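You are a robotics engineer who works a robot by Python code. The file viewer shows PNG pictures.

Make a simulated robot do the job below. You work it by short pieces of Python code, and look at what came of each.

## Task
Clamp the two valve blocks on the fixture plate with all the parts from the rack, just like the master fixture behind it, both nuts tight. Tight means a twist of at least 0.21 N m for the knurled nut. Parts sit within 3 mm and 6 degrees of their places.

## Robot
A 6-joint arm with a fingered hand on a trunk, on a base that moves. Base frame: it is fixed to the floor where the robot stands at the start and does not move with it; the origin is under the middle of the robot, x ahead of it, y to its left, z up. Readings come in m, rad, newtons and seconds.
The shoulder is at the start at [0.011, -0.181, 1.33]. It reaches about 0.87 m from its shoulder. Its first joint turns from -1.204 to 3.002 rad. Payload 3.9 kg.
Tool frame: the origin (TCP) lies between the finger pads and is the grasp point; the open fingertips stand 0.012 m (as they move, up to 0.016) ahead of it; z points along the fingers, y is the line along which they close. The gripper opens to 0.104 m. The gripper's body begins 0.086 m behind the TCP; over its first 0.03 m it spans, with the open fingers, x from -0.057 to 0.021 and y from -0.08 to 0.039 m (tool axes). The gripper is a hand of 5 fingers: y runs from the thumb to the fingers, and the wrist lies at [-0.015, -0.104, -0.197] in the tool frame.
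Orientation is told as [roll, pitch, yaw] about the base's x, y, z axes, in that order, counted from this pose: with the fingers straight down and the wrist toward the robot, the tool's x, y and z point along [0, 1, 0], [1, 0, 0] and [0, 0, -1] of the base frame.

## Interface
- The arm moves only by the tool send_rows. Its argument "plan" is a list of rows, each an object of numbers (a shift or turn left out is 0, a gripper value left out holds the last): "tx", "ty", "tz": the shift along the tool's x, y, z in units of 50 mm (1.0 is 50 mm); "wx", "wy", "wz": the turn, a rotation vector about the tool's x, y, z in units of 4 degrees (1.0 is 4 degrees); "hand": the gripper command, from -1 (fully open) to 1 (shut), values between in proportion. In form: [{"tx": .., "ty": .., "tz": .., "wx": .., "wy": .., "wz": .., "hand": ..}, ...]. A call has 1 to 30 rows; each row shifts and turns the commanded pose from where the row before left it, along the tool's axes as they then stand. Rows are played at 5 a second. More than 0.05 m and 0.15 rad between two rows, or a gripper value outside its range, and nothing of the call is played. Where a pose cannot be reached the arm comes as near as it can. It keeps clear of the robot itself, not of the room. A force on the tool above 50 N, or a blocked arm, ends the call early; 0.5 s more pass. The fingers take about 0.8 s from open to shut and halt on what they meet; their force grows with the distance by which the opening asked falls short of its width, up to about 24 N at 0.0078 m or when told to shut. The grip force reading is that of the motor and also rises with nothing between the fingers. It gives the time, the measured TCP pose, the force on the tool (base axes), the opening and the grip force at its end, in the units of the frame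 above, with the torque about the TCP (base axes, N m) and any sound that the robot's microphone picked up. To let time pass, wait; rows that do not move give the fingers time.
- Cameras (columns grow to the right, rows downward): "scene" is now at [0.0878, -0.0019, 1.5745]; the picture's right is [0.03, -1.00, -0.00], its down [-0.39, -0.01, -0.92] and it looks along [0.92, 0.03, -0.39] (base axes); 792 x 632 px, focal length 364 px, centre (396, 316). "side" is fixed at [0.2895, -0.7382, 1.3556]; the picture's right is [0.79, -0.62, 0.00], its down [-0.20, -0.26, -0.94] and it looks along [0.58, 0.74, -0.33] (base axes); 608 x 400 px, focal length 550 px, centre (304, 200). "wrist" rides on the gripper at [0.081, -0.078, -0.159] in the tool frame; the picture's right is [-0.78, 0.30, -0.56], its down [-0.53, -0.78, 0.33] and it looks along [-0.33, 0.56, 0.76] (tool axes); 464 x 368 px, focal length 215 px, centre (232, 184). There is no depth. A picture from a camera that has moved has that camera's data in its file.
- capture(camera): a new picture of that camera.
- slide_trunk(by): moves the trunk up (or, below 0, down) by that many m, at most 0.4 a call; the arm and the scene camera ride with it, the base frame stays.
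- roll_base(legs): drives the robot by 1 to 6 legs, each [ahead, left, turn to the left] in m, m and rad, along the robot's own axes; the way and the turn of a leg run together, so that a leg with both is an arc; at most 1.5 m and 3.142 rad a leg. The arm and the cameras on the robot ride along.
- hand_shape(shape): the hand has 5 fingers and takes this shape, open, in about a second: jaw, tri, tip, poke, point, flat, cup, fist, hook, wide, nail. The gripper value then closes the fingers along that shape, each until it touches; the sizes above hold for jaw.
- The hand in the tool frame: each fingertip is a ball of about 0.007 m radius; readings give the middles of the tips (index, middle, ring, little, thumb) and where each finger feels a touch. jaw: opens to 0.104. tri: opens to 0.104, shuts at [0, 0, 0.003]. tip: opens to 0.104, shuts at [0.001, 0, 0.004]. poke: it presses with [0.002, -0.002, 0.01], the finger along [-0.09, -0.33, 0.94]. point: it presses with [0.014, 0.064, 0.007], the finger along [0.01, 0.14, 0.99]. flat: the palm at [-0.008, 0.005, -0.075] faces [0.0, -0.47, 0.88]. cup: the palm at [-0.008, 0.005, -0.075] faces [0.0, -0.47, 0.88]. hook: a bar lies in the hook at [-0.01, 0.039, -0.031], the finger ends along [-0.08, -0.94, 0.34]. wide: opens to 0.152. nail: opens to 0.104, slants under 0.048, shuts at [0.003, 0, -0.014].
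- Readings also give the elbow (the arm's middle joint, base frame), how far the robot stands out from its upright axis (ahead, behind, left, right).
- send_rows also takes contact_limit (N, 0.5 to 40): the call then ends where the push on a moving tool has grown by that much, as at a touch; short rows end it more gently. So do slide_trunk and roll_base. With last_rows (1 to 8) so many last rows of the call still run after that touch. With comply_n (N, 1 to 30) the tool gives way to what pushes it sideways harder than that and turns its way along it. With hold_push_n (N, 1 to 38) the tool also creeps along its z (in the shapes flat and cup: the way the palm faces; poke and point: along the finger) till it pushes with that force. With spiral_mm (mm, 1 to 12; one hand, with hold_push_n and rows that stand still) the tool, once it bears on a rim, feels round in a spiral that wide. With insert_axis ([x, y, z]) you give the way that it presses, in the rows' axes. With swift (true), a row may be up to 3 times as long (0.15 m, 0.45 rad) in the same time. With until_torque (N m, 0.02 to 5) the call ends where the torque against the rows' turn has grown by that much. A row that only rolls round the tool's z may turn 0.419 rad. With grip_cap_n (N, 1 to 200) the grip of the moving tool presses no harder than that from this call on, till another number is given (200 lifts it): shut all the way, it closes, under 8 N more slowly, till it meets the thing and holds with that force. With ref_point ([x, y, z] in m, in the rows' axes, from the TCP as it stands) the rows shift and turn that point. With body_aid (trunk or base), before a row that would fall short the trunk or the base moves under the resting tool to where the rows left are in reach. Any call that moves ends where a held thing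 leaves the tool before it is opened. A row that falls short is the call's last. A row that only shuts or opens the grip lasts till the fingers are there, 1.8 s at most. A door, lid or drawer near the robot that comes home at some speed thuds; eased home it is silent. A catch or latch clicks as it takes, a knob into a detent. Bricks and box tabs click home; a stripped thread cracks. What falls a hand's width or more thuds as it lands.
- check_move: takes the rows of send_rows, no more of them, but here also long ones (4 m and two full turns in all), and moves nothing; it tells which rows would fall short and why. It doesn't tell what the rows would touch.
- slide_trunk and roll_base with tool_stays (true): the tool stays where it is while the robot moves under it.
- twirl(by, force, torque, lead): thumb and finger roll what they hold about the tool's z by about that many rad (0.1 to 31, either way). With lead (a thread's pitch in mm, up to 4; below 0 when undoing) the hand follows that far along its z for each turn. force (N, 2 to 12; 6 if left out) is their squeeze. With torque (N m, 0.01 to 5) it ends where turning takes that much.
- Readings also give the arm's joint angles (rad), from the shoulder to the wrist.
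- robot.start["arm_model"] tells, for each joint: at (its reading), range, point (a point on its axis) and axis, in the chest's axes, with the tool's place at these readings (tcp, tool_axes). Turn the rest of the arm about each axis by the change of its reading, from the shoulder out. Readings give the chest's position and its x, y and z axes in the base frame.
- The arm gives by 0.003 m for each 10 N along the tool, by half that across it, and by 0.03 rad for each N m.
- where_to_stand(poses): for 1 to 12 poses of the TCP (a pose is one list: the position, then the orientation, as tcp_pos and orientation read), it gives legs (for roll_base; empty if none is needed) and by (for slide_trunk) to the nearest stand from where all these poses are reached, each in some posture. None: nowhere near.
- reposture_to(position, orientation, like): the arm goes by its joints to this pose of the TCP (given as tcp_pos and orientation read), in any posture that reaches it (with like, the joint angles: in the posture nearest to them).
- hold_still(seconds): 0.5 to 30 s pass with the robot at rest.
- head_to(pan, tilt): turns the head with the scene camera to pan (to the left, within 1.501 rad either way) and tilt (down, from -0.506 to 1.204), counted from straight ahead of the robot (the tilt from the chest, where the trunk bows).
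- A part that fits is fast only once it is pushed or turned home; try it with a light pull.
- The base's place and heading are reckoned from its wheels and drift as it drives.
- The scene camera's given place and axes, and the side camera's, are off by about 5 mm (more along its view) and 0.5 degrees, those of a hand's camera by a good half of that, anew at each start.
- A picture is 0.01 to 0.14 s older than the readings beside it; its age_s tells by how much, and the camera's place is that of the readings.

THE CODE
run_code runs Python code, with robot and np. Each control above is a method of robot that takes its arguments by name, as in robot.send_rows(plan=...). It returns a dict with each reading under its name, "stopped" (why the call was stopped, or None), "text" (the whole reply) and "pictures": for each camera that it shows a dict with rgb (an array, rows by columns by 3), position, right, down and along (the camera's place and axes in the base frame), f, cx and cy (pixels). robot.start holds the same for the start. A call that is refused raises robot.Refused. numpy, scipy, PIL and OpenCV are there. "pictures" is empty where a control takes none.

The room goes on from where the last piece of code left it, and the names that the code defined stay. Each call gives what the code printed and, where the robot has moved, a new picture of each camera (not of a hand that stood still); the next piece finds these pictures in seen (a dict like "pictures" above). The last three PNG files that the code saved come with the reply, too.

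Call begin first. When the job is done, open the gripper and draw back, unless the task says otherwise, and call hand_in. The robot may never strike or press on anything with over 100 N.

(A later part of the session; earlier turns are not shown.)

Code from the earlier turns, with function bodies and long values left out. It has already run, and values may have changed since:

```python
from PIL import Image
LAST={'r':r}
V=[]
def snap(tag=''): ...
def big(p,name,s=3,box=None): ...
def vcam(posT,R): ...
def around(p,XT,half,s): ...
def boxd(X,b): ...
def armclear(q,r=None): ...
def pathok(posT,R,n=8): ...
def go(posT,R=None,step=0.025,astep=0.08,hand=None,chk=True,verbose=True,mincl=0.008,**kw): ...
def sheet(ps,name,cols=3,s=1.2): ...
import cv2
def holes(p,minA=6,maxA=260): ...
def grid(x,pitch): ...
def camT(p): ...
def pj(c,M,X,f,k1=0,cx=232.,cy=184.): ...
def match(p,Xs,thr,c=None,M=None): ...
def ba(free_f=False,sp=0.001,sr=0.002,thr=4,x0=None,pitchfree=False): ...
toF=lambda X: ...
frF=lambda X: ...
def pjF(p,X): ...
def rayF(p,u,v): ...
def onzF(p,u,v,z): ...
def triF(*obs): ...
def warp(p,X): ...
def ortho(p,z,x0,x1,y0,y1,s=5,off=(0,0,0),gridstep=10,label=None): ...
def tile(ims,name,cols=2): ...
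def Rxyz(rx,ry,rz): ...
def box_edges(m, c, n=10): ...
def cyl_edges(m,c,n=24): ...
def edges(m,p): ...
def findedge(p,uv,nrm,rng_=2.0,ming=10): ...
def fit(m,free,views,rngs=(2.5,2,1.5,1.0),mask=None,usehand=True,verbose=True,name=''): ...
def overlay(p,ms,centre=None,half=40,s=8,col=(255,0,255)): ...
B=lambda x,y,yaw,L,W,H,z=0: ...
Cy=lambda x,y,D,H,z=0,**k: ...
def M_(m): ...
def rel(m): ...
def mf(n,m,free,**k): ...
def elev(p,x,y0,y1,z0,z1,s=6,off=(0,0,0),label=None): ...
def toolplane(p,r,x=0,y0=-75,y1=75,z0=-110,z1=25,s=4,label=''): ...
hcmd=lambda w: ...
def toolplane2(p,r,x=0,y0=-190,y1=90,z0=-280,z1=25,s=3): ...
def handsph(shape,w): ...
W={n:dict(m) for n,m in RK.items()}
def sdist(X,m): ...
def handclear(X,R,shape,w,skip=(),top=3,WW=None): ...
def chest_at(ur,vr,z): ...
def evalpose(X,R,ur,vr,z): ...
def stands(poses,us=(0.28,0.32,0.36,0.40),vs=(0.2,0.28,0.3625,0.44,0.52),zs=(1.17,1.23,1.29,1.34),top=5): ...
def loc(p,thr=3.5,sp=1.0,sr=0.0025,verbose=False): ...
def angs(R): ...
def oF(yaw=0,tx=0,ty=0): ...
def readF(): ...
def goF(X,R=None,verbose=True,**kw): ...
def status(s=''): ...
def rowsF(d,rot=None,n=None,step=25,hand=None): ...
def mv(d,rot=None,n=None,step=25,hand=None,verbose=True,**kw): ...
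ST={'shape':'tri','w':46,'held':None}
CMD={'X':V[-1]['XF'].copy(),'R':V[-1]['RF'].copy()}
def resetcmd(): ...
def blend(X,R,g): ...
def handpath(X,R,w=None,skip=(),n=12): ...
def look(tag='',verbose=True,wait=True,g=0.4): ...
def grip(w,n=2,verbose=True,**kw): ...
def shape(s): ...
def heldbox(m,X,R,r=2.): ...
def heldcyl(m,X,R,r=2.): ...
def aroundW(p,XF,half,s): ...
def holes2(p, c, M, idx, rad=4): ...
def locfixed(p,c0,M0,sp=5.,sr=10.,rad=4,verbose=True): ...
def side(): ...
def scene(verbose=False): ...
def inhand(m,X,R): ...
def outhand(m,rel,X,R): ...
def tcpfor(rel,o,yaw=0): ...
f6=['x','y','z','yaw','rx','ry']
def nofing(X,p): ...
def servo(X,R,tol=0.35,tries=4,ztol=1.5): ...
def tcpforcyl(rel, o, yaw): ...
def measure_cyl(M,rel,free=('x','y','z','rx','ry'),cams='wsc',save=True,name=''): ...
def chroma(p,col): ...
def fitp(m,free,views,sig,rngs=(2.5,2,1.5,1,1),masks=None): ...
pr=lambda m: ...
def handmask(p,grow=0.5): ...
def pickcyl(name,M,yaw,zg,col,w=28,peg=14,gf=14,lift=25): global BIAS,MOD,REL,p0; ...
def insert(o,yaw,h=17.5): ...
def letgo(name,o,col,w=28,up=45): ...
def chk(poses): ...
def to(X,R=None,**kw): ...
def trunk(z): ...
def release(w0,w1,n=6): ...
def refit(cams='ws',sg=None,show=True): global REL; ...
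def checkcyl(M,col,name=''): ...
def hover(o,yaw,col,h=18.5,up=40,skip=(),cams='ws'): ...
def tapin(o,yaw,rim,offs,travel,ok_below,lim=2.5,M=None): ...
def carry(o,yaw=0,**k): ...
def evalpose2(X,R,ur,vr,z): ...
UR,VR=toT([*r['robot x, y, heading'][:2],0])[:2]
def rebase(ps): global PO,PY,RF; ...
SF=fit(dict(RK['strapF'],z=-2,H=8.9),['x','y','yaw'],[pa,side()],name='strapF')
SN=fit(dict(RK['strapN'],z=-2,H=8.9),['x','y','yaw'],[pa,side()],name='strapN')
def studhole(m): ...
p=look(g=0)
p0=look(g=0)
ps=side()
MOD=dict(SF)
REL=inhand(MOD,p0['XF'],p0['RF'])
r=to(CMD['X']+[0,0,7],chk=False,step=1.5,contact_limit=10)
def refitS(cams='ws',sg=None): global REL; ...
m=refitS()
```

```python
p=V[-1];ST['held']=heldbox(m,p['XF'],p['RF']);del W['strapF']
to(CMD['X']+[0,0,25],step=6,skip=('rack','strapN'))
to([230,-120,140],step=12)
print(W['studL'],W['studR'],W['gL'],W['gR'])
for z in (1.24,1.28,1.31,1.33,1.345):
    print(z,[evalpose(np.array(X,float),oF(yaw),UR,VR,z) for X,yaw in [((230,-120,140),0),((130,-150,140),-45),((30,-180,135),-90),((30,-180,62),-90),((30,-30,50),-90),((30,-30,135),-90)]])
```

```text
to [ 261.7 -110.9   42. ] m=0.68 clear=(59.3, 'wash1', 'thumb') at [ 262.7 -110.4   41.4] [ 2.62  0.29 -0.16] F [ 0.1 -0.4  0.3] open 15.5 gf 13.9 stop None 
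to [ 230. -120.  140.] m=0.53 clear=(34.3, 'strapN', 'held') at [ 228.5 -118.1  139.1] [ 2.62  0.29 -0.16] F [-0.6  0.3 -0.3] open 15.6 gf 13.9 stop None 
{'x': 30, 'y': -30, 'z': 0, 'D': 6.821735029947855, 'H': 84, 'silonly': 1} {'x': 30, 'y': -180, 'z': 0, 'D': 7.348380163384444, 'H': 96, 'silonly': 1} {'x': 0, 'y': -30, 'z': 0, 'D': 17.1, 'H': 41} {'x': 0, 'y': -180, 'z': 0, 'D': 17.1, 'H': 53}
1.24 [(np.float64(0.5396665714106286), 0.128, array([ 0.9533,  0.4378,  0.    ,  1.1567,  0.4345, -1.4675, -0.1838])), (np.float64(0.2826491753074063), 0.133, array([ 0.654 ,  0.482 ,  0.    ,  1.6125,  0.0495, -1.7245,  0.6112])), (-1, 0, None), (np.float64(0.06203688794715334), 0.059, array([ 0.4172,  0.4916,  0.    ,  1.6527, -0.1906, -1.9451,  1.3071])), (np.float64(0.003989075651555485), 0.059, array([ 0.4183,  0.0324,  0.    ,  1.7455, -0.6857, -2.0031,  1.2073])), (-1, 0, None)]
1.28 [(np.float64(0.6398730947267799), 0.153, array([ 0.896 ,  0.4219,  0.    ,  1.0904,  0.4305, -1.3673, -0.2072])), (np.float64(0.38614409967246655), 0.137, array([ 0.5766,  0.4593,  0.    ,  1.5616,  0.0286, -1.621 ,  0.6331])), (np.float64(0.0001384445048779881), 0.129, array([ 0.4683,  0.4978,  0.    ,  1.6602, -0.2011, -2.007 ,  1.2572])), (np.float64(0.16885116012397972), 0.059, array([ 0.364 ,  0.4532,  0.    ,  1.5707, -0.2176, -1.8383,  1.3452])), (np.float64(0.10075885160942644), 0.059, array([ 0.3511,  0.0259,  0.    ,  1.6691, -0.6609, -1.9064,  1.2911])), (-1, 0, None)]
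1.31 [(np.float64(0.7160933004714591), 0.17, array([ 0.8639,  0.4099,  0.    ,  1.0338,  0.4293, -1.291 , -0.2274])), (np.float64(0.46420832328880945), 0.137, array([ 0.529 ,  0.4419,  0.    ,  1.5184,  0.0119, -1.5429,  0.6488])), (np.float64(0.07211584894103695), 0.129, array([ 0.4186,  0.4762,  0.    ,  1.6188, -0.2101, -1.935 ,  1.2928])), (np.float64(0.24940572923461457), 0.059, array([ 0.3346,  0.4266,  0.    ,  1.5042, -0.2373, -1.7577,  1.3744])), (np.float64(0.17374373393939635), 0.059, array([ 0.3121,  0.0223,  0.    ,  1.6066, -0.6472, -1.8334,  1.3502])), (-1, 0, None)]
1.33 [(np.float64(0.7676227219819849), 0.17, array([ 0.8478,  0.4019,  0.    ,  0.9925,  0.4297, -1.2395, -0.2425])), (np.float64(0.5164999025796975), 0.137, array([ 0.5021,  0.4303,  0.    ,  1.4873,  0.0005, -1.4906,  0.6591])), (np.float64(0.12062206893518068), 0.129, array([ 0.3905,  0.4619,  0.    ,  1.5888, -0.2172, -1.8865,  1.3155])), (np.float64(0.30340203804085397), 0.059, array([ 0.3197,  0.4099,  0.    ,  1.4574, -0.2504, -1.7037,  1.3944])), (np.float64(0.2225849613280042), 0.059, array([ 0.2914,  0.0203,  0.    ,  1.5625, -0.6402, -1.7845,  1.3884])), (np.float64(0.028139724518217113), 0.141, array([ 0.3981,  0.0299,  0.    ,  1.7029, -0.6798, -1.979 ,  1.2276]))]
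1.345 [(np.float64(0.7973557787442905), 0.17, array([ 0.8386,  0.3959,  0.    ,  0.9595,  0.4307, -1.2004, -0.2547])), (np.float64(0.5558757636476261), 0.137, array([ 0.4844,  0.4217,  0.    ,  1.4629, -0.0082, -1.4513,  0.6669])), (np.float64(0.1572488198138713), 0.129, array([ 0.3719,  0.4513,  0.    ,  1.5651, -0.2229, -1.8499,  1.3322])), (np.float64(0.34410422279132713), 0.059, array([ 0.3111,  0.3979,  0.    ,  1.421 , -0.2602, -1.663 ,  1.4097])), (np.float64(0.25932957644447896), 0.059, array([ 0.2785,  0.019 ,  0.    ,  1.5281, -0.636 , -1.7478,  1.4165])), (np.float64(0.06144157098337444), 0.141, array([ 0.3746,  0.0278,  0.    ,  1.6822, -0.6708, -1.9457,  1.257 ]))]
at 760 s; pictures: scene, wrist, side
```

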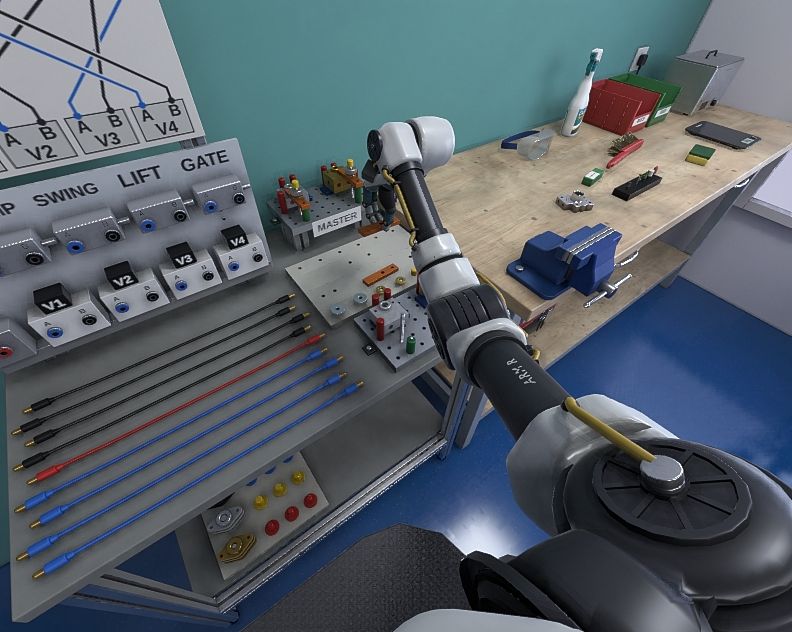

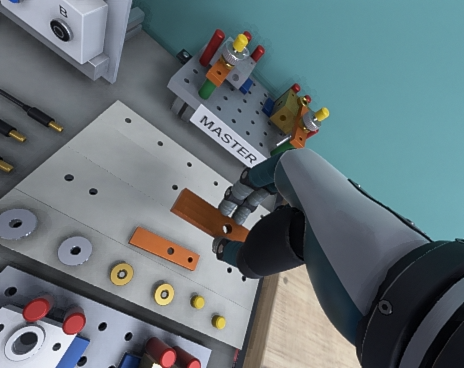

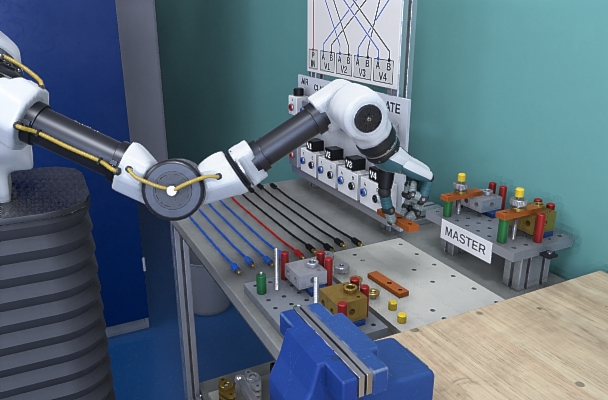

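```python
trunk(1.345)
m=refitS()
to([150,-150,145],oF(-45),step=12)
X,R=tcpfor(REL,[35,-180,118],-90);print(X,angs(R))
to(X,R,step=12)
m=refitS('wsc')
```

```text
trunk [0.4055, 0.4213, 1.3453] None shift [0.8 1.7 0.3]
 pred {'x': 228.26, 'y': -114.24, 'z': 126.75, 'yaw': 0.31, 'rx': 1.46, 'ry': -1.53, 'H': 8.9} 
 fit  {'x': 228.21, 'y': -114.03, 'z': 126.95, 'yaw': 1.04, 'rx': 1.26, 'ry': -0.69, 'H': 8.9, '_n': [50, 78]} gf 13.9 n 19
to [ 150. -150.  145.] m=0.58 clear=(76.7, 'pin4', 'held') at [ 149.3 -149.2  146. ] [-44.76  -0.12  -0.12] F [-0.2  1.4 -1. ] open 15.5 gf 14.1 stop None 
[  30.692  -181.2052  131.2867] [-88.55   0.51   0.97]
to [  30.7 -181.2  131.3] m=0.17 clear=(21.8, 'studR', 'held') at [  28.3 -180.6  129.2] [-88.31   0.2    0.92] F [-0.7  0.2 -0.6] open 15.5 gf 14.5 stop None 
 pred {'x': 33.24, 'y': -179.56, 'z': 117.61, 'yaw': -90.0, 'rx': 0.05, 'ry': -0.36, 'H': 8.9} 
 fit  {'x': 33.62, 'y': -179.23, 'z': 117.73, 'yaw': -91.6, 'rx': 0.34, 'ry': 0.43, 'H': 8.9, '_n': [52, 77, 76]} gf 14.2 n 13
at 769 s; pictures: scene, wrist, side
```

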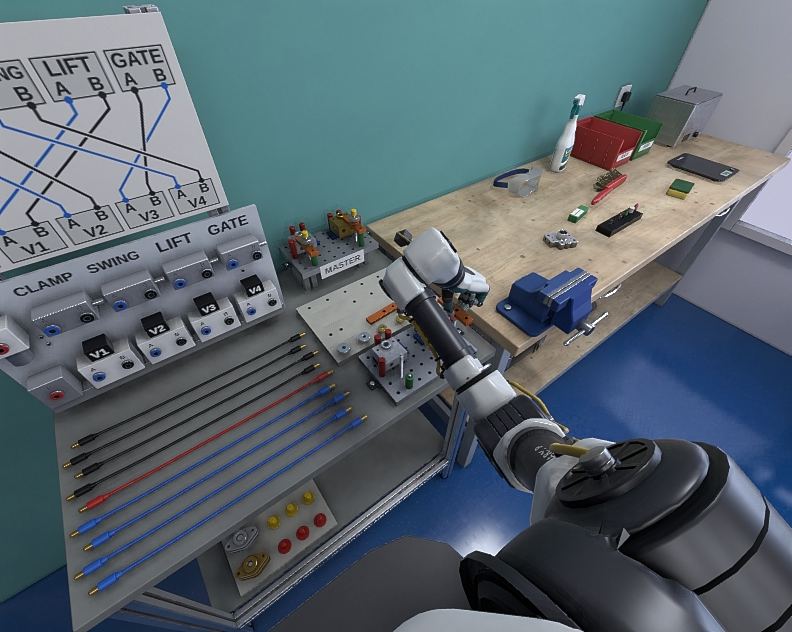

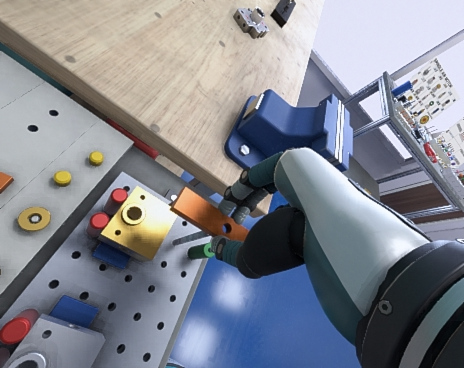

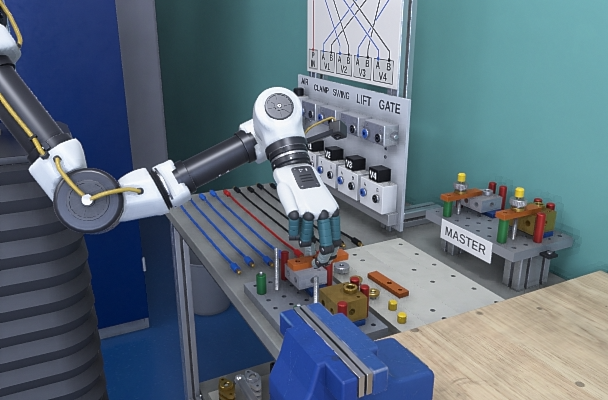

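```python
p=V[-1];ps=side()
def circ(p,c,D,R=np.eye(3),n=24):
    a=np.linspace(0,2*np.pi,n,endpoint=False);return np.array(c)+(np.c_[np.cos(a),np.sin(a),0*a]*D/2)@R.T
def sR(m): return Rxyz(m.get('rx',0),m.get('ry',0),m.get('yaw',0))
def sP(m,v): return np.array([m['x'],m['y'],m['z']])+sR(m)@np.array(v,float)
def drawpts(p,Xs,centre,half,s,cols=((255,0,255),(0,255,0),(0,255,255),(255,255,0))):
    u,v=pjF(p,np.array(centre,float));u=int(u);v=int(v)
    im=np.array(Image.fromarray(p['rgb']).crop((u-half,v-half,u+half,v+half)).resize((2*half*s,2*half*s),Image.BICUBIC))
    for X,c in zip(Xs,list(cols)*3):
        for a in (pjF(p,np.array(X))-[u-half,v-half])*s: cv2.circle(im,(int(a[0]),int(a[1])),1,c,-1)
    return im
def stripv(p,m,stud,half,s,centre=None):
    X,T,vis=edges(m,p);X2,T2,vis2=edges(stud,p)
    return drawpts(p,[X[vis],circ(p,sP(m,[0,-5,8.9]),9.3,sR(m)),X2[vis2],circ(p,sP(m,[0,-35,8.9]),7,sR(m))],sP(m,[0,-5,0]) if centre is None else centre,half,s)
tile([stripv(p,m,W['studR'],60,6),stripv(ps,m,W['studR'],45,8)],'a.png',2)
```

```text
at 769 s; pictures: a.png
```

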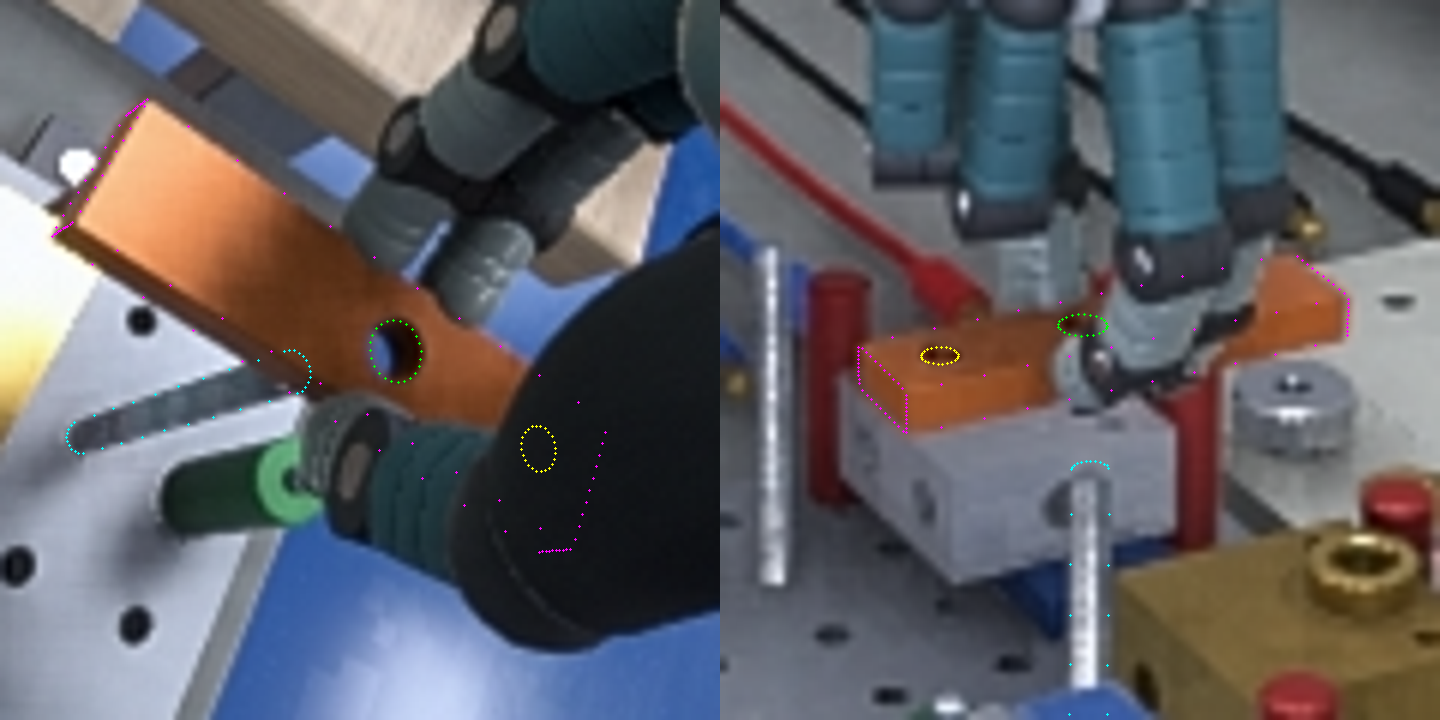

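```python
X,R=tcpfor(REL,[35,-180,99.5],-90);print(X,angs(R))
to(X,R,step=5,skip=('studR',))
p=servo(X,R,tol=0.3)
m=refitS('ws');print('hole',sP(m,[0,-5,0]),'heel',sP(m,[0,-35,0]))
p=V[-1];ps=side()
tile([stripv(p,m,W['studR'],60,6),stripv(ps,m,W['studR'],45,8)],'a.png',2)
```

```text
[  30.4161 -181.4824  112.7084] [-86.95  -0.32   1.26]
to [  30.4 -181.5  112.7] m=0.19 clear=(45.4, 'brassB', 'held') at [  30.  -181.9  114.2] [-86.87  -0.38   1.76] F [ 0.1  0.  -0.7] open 15.5 gf 14.1 stop None 
servo 3 err [-0.24  0.01 -0.04] n 11 cmd-X [-0.06 -0.15 -0.28]
 pred {'x': 34.78, 'y': -179.97, 'z': 99.45, 'yaw': -90.1, 'rx': -0.16, 'ry': -0.36, 'H': 8.9} 
 fit  {'x': 34.61, 'y': -180.17, 'z': 99.23, 'yaw': -89.56, 'rx': -0.21, 'ry': -0.36, 'H': 8.9, '_n': [49, 76]} gf 14.2 n 11
hole [  29.6072 -180.207    99.2496] heel [  -0.3917 -180.4384   99.3616]
at 776 s; pictures: scene, wrist, side, a.png
```

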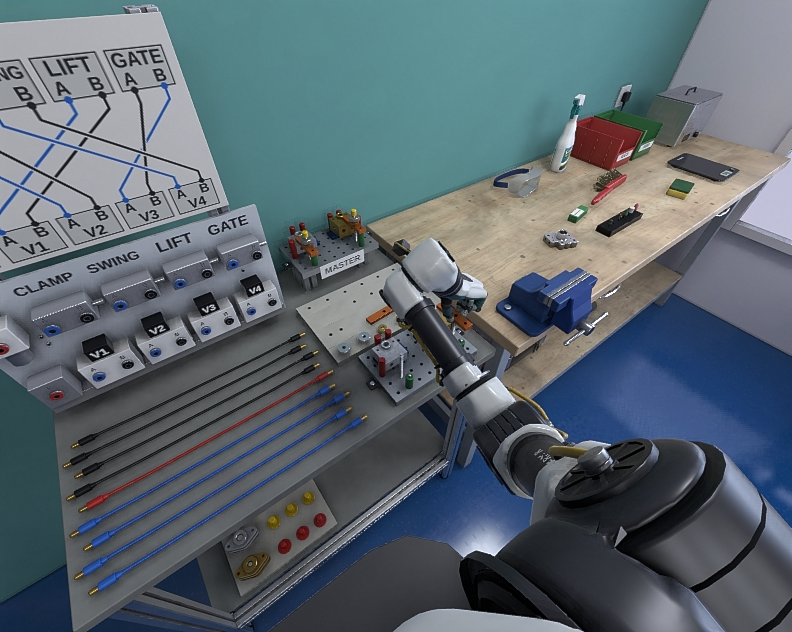

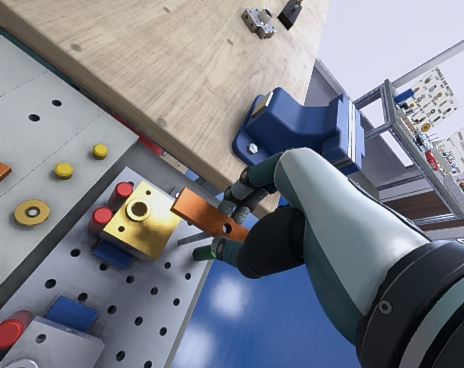

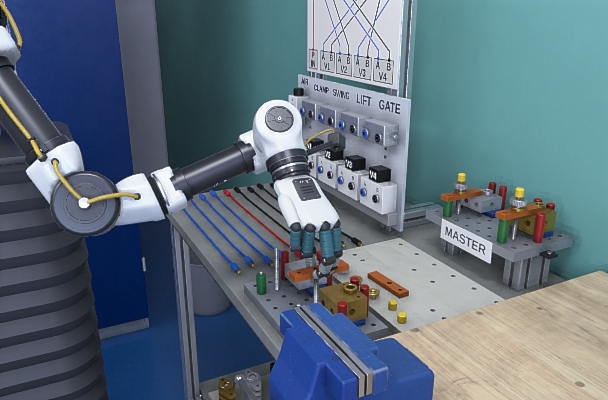

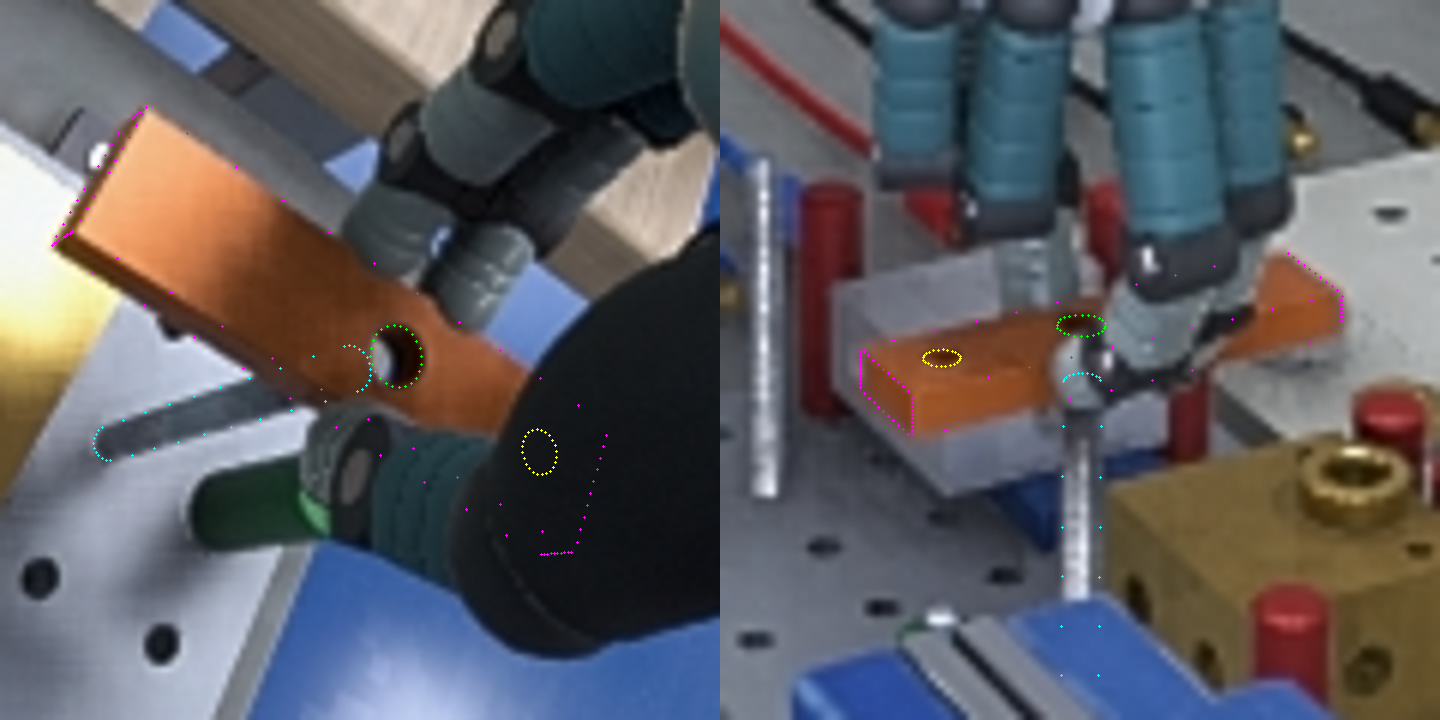

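```python
r=to(CMD['X']+[0.2,0.1,-16],chk=False,step=1.2,contact_limit=2)
p=look(g=0,verbose=False);m=outhand(MOD,REL,p['XF'],p['RF']);print(pr(m),sP(m,[0,-5,0]))
ps=side()
tile([stripv(p,m,W['studR'],60,6),stripv(ps,m,W['studR'],45,8)],'a.png',2)
```

```text
to [  30.5 -181.4   96.5] m=False clear=None at [  31.2 -181.8   96. ] [-86.99  -0.48   1.52] F [ 0.1 -0.3 -1.2] open 15.1 gf 13.8 stop None 
{'x': 34.74, 'y': -180.57, 'z': 83.19, 'yaw': -89.56, 'rx': -0.25, 'ry': -0.3, 'H': 8.9} [  29.741  -180.6086   83.2164]
at 780 s; pictures: scene, wrist, side, a.png
```

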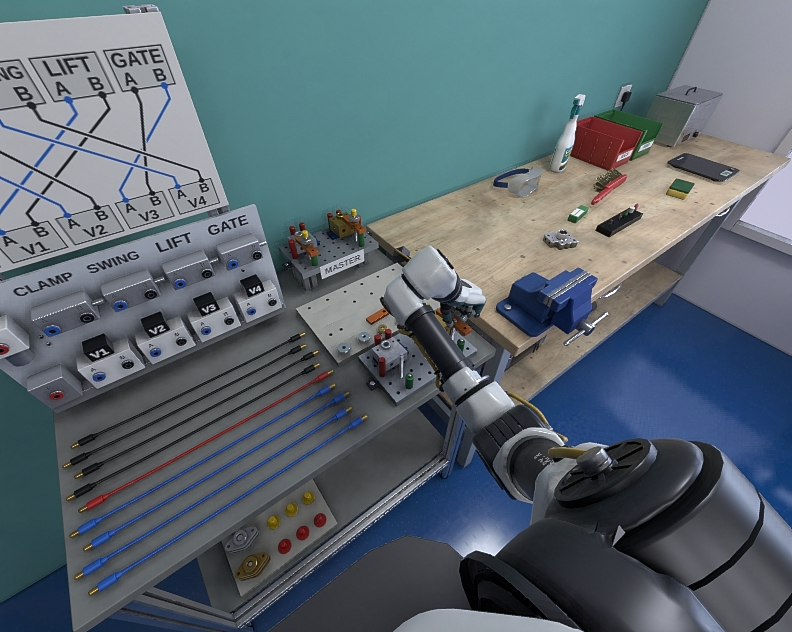

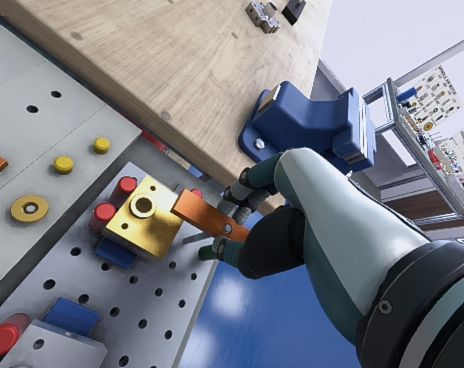

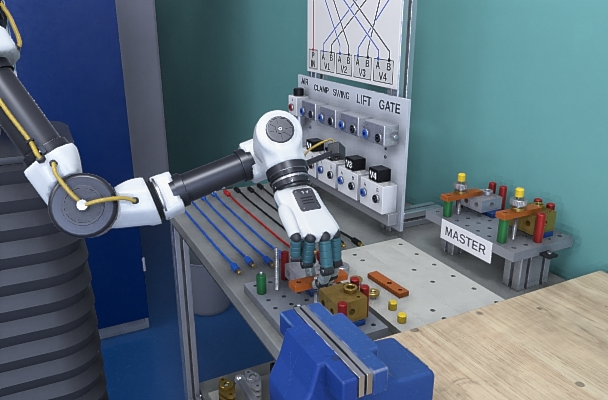

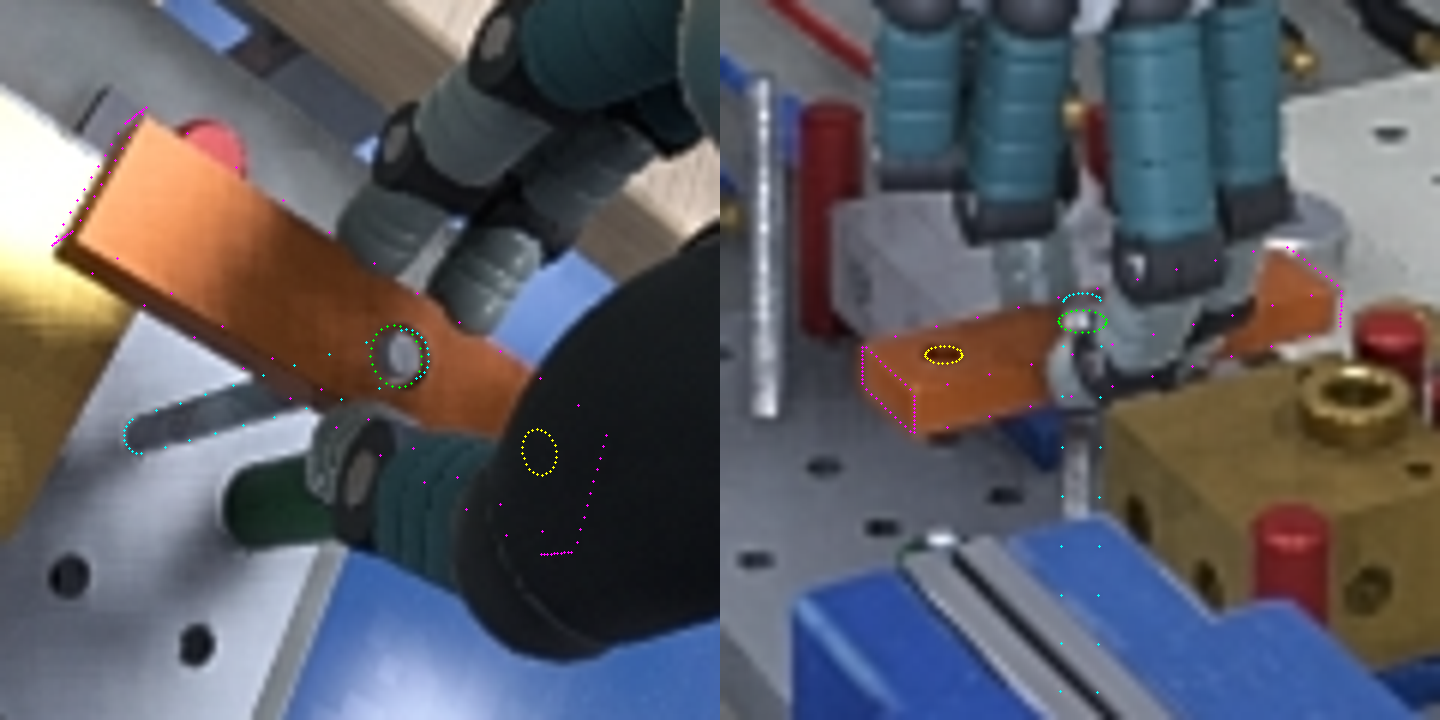

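```python
m=refitS('ws');print('hole',sP(m,[0,-5,0]),'heel',sP(m,[0,-35,0]))
X,R=tcpfor(REL,[35,-180,57],-90);print(X,angs(R),handclear(X-[0,0,9],R,'tri',22,top=5))
r=to(X,R,chk=False,step=1.8,contact_limit=3)
m=refitS('ws');print('hole',sP(m,[0,-5,0]),'heel',sP(m,[0,-35,0]))
p=V[-1];ps=side()
tile([stripv(p,m,W['studR'],60,6),stripv(ps,m,W['studR'],45,8)],'a.png',2)
```

```text
pred {'x': 34.77, 'y': -180.57, 'z': 83.3, 'yaw': -89.56, 'rx': -0.25, 'ry': -0.31, 'H': 8.9} 
 fit  {'x': 33.99, 'y': -180.28, 'z': 82.94, 'yaw': -88.89, 'rx': -0.61, 'ry': 1.08, 'H': 8.9, '_n': [52, 73]} gf 13.9 n 9
hole [  28.9887 -180.3785   82.9917] heel [  -1.0039 -180.9664   83.3097]
[  31.2479 -181.1594   70.7944] [-88.18  -1.68   0.86] [(6.1, 'studR', 'thumb'), (8.3, 'pin5', 'index'), (11.4, 'brass', 'index'), (15.2, 'gR', 'middle'), (49.3, 'brassB', 'index')]
to [  31.2 -181.2   70.8] m=False clear=None at [  30.8 -180.9   71.8] [-87.85  -1.59   1.03] F [-0.2  0.7 -0.4] open 15.6 gf 14.1 stop None 
 pred {'x': 34.67, 'y': -179.57, 'z': 58.86, 'yaw': -89.87, 'rx': -0.18, 'ry': 0.15, 'H': 8.9} 
 fit  {'x': 35.02, 'y': -179.52, 'z': 59.19, 'yaw': -90.53, 'rx': 0.85, 'ry': -1.08, 'H': 8.9, '_n': [50, 75]} gf 13.9 n 10
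hole [  30.0208 -179.4728   59.1197] heel [   0.0254 -179.2019   58.6734]
at 784 s; pictures: scene, wrist, side, a.png
```

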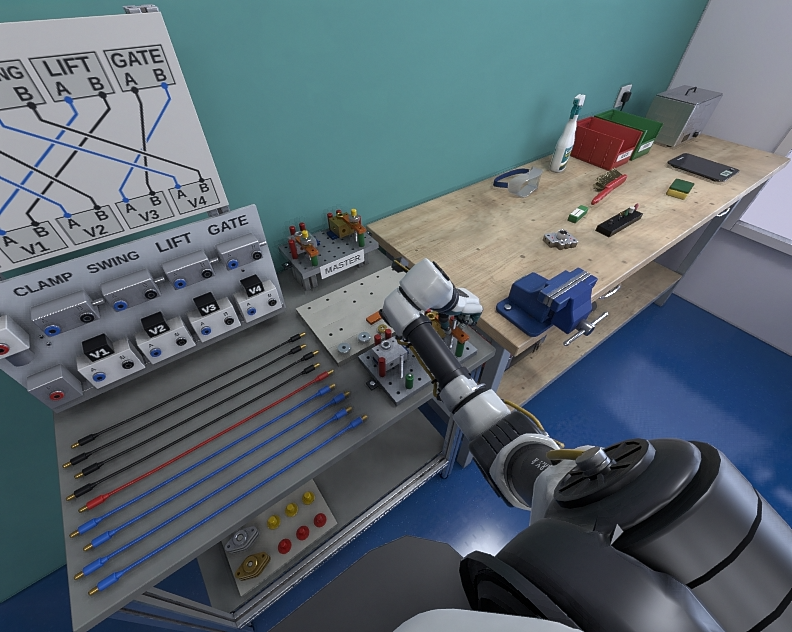

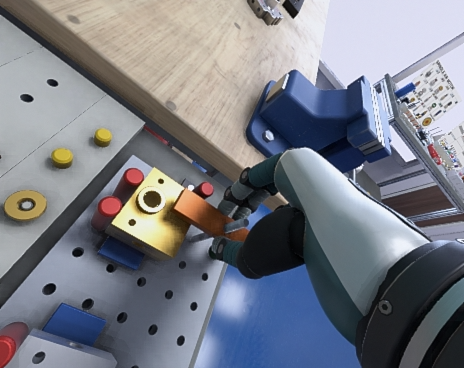

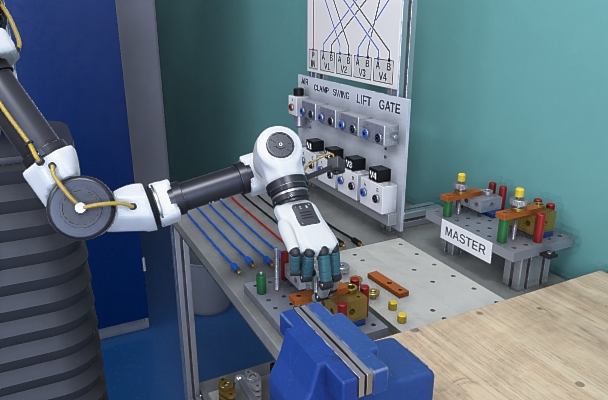

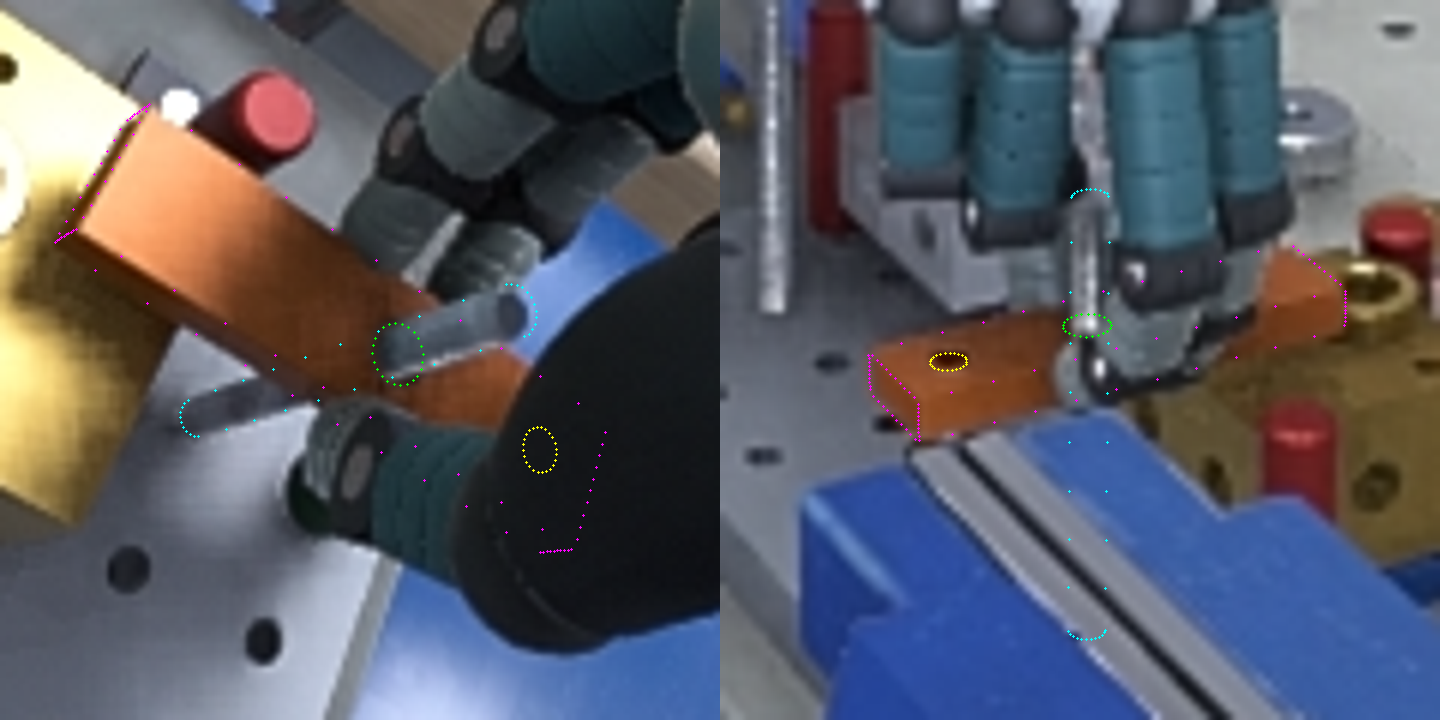

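```python
r=to(CMD['X']+[0,-0.4,-13],chk=False,step=1.2,contact_limit=2.5)
m=refitS('ws');print('hole',sP(m,[0,-5,0]),'heel',sP(m,[0,-35,0]),'toe',sP(m,[0,47,0]))
p=V[-1];ps=side()
tile([stripv(p,m,W['studR'],60,6),stripv(ps,m,W['studR'],45,8)],'a.png',2)
```

```text
to [  31.1 -181.4   58.6] m=False clear=None at [  30.1 -180.9   61.9] [-87.85  -1.59   1.03] F [ 0.3 -0.7  0.3] open 14.5 gf 13.6 stop stopped in row 11: the force on the tool changed by as much as was asked; the commanded pose now lies on the row's line, as far along as the tool got 
 pred {'x': 34.55, 'y': -179.67, 'z': 48.93, 'yaw': -90.55, 'rx': 0.84, 'ry': -1.01, 'H': 8.9} 
 fit  {'x': 34.49, 'y': -179.65, 'z': 49.05, 'yaw': -89.2, 'rx': 0.73, 'ry': -0.32, 'H': 8.9, '_n': [51, 66]} gf 14.1 n 10
hole [  29.4928 -179.7249   48.9845] heel [  -0.5019 -180.1458   48.6039] toe [  81.4835 -178.9952   49.6443]
at 787 s; pictures: scene, wrist, side, a.png
```

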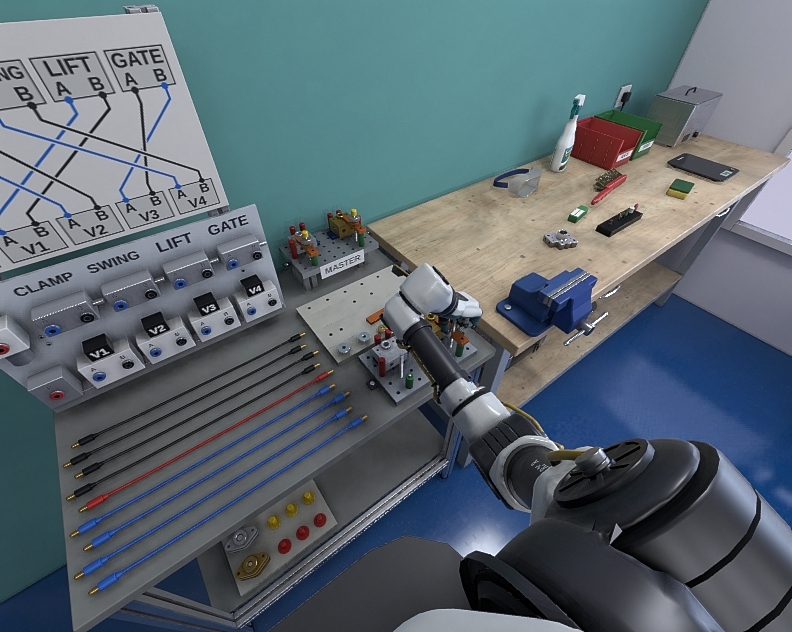

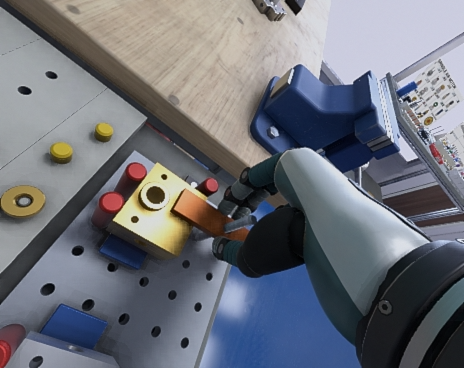

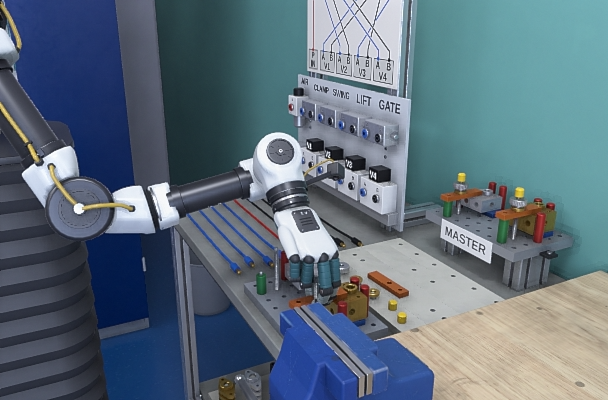

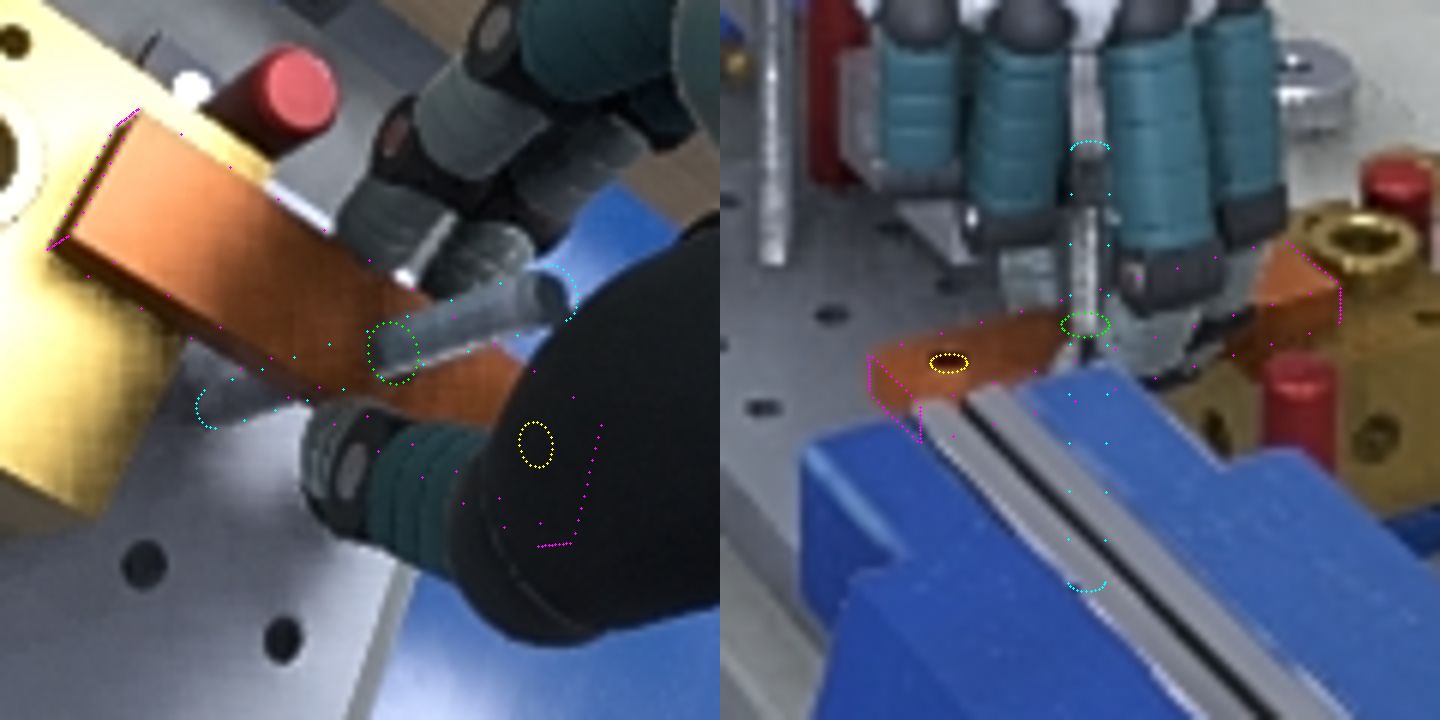

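```python
p=V[-1];CMD['X'],CMD['R']=p['XF'].copy(),p['RF'].copy();print(CMD['X'],readF()[0])
r=to(CMD['X']+[0,0,-1.0],chk=False,n=1,tail=2)
release(16,32)
print(handclear(CMD['X'],CMD['R'],'tri',32,top=4))
r=to(CMD['X']+[0,0,62],chk=False,step=6,contact_limit=5)
p=look();ps=side();pc=scene()
m=fitp(dict(MOD,x=35,y=-180,z=48,yaw=-90,rx=0,ry=0),f6,[p,ps],dict(x=2,y=2,z=1.5,rx=2,ry=2,yaw=3),masks=handmask(p));print(pr(m),sP(m,[0,-5,0]),sP(m,[0,-35,0]))
W['strapR']=B(35,-180,-90,22,94,9,48)
tile([stripv(p,m,W['studR'],60,6),stripv(ps,m,W['studR'],45,8)],'a.png',2)
```

```text
[  30.4972 -180.9388   62.4024] [  30.1308 -180.8169   62.0134]
to [  30.5 -180.9   61.4] m=False clear=None at [  30.1 -181.    61.8] [-87.85  -1.59   1.03] F [0.1 0.9 1.7] open 14.5 gf 13.4 stop None 
release at [  31.3 -182.5   60.7] [-87.85  -1.59   1.03] F [-0.2  0.1  0.5] open 30.0 gf 0.0 stop None 
[(6.9, 'pin5', 'index'), (11.3, 'studR', 'thumb'), (12.0, 'brass', 'index'), (18.0, 'gR', 'middle')]
to [  30.4 -181.   123.5] m=False clear=None at [  30.4 -180.   122.2] [-87.85  -1.59   1.03] F [-0.1 -1.  -0.1] open 30.0 gf 0.0 stop None 
loc n 10 e 0.02 corr [-0.9 -0.   1.  -0.1  1.1 -2.9] tcpF [  31.02 -180.14  123.79] ang [-88.04  -1.49   1.05]
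{'x': 34.47, 'y': -179.63, 'z': 48.92, 'yaw': -88.97, 'rx': 0.34, 'ry': 1.51, 'H': 8.9, '_n': [62, 83]} [  29.472  -179.7207   48.8869] [  -0.5227 -180.2542   48.71  ]
at 793 s; pictures: scene, wrist, side, a.png
```

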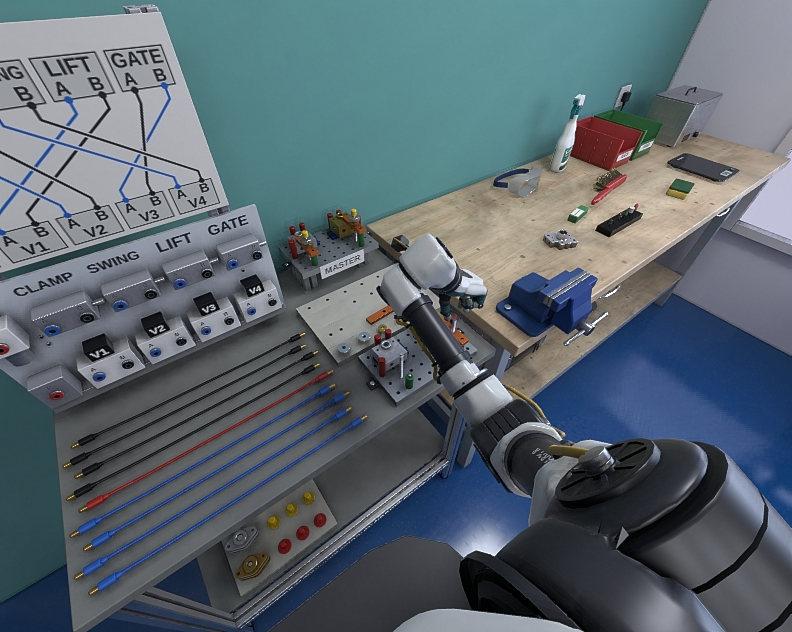

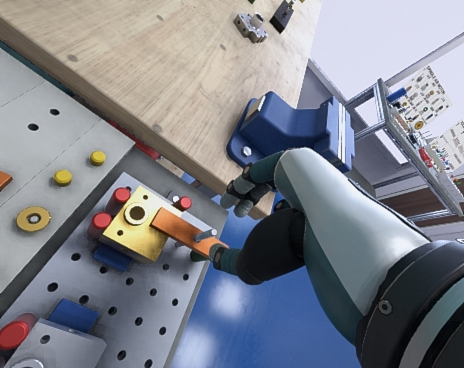

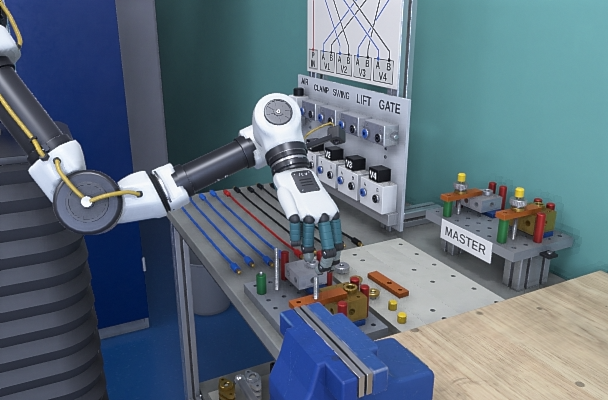

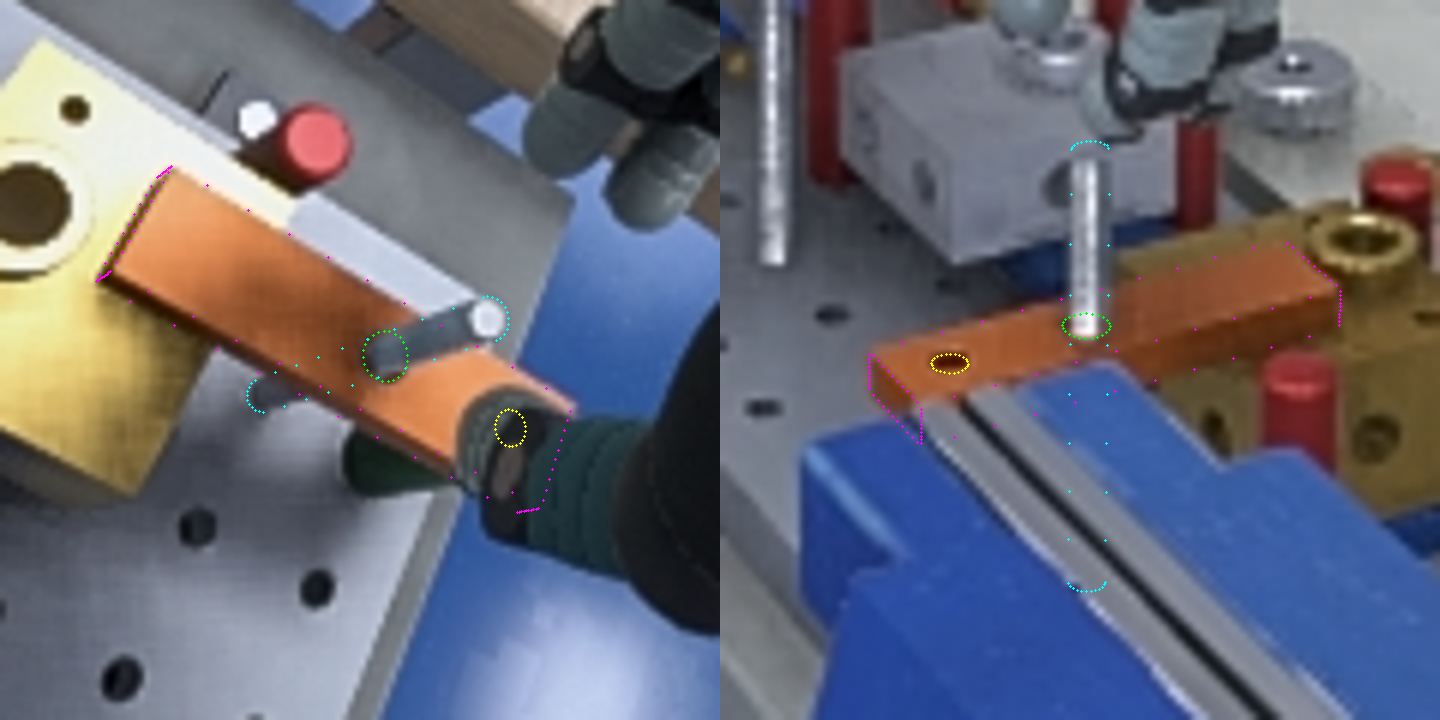

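```python
to(CMD['X']+[10,0,12],step=12,skip=('studR',),verbose=False)
to([150,-150,145],oF(-45),step=15,verbose=False)
h=studhole(SN);print(h)
to([h[0],h[1],110],oF(4),step=15)
trunk(1.24)
to([h[0],h[1],45],oF(4),step=15,w=32)
p=look();ps=side()
SN2=fitp(dict(SN),['x','y','yaw'],[p,ps],dict(x=2,y=2,yaw=2),masks=handmask(p));print(pr(SN2))
X=np.r_[studhole(SN2),11.];print(handclear(X,oF(SN2['yaw']),'tri',32,skip=('rack',),top=5))
tile([overlay(p,[SN2],half=90,s=4),overlay(ps,[SN2],half=45,s=8)],'a.png',2)
```

```text
[ 218.321 -115.738]
to [ 218.3 -115.7  110. ] m=0.64 clear=(73.7, 'pin3', 'thumb') at [ 218.5 -116.4  109. ] [ 4.22 -0.17 -0.07] F [ 0.6 -0.6 -0.4] open 30.0 gf 0.0 stop None 
trunk [0.4141, 0.4201, 1.2403] None shift [-0.2  1.  -0. ]
to [ 218.3 -115.7   45. ] m=0.59 clear=(28.6, 'wash1', 'thumb') at [ 218.8 -116.7   43.5] [ 3.71 -0.17 -0.01] F [ 0.4 -0.6  0. ] open 30.0 gf 0.1 stop None 
loc n 19 e 0.13 corr [ 1.3 -0.4  2.8 -0.5  3.3 -1.6] tcpF [ 219.38 -116.75   44.72] ang [ 3.61 -0.18  0.15]
{'x': 218.25, 'y': -110.38, 'z': -2.0, 'yaw': 3.84, 'H': 8.9, '_n': [64, 80]}
[(4.9, 'strapN', 'thumb'), (9.6, 'wash1', 'thumb'), (25.8, 'wash0', 'thumb'), (50.6, 'cap0', 'thumb'), (51.6, 'plate', 'thumb')]
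at 804 s; pictures: scene, wrist, side, a.png
```

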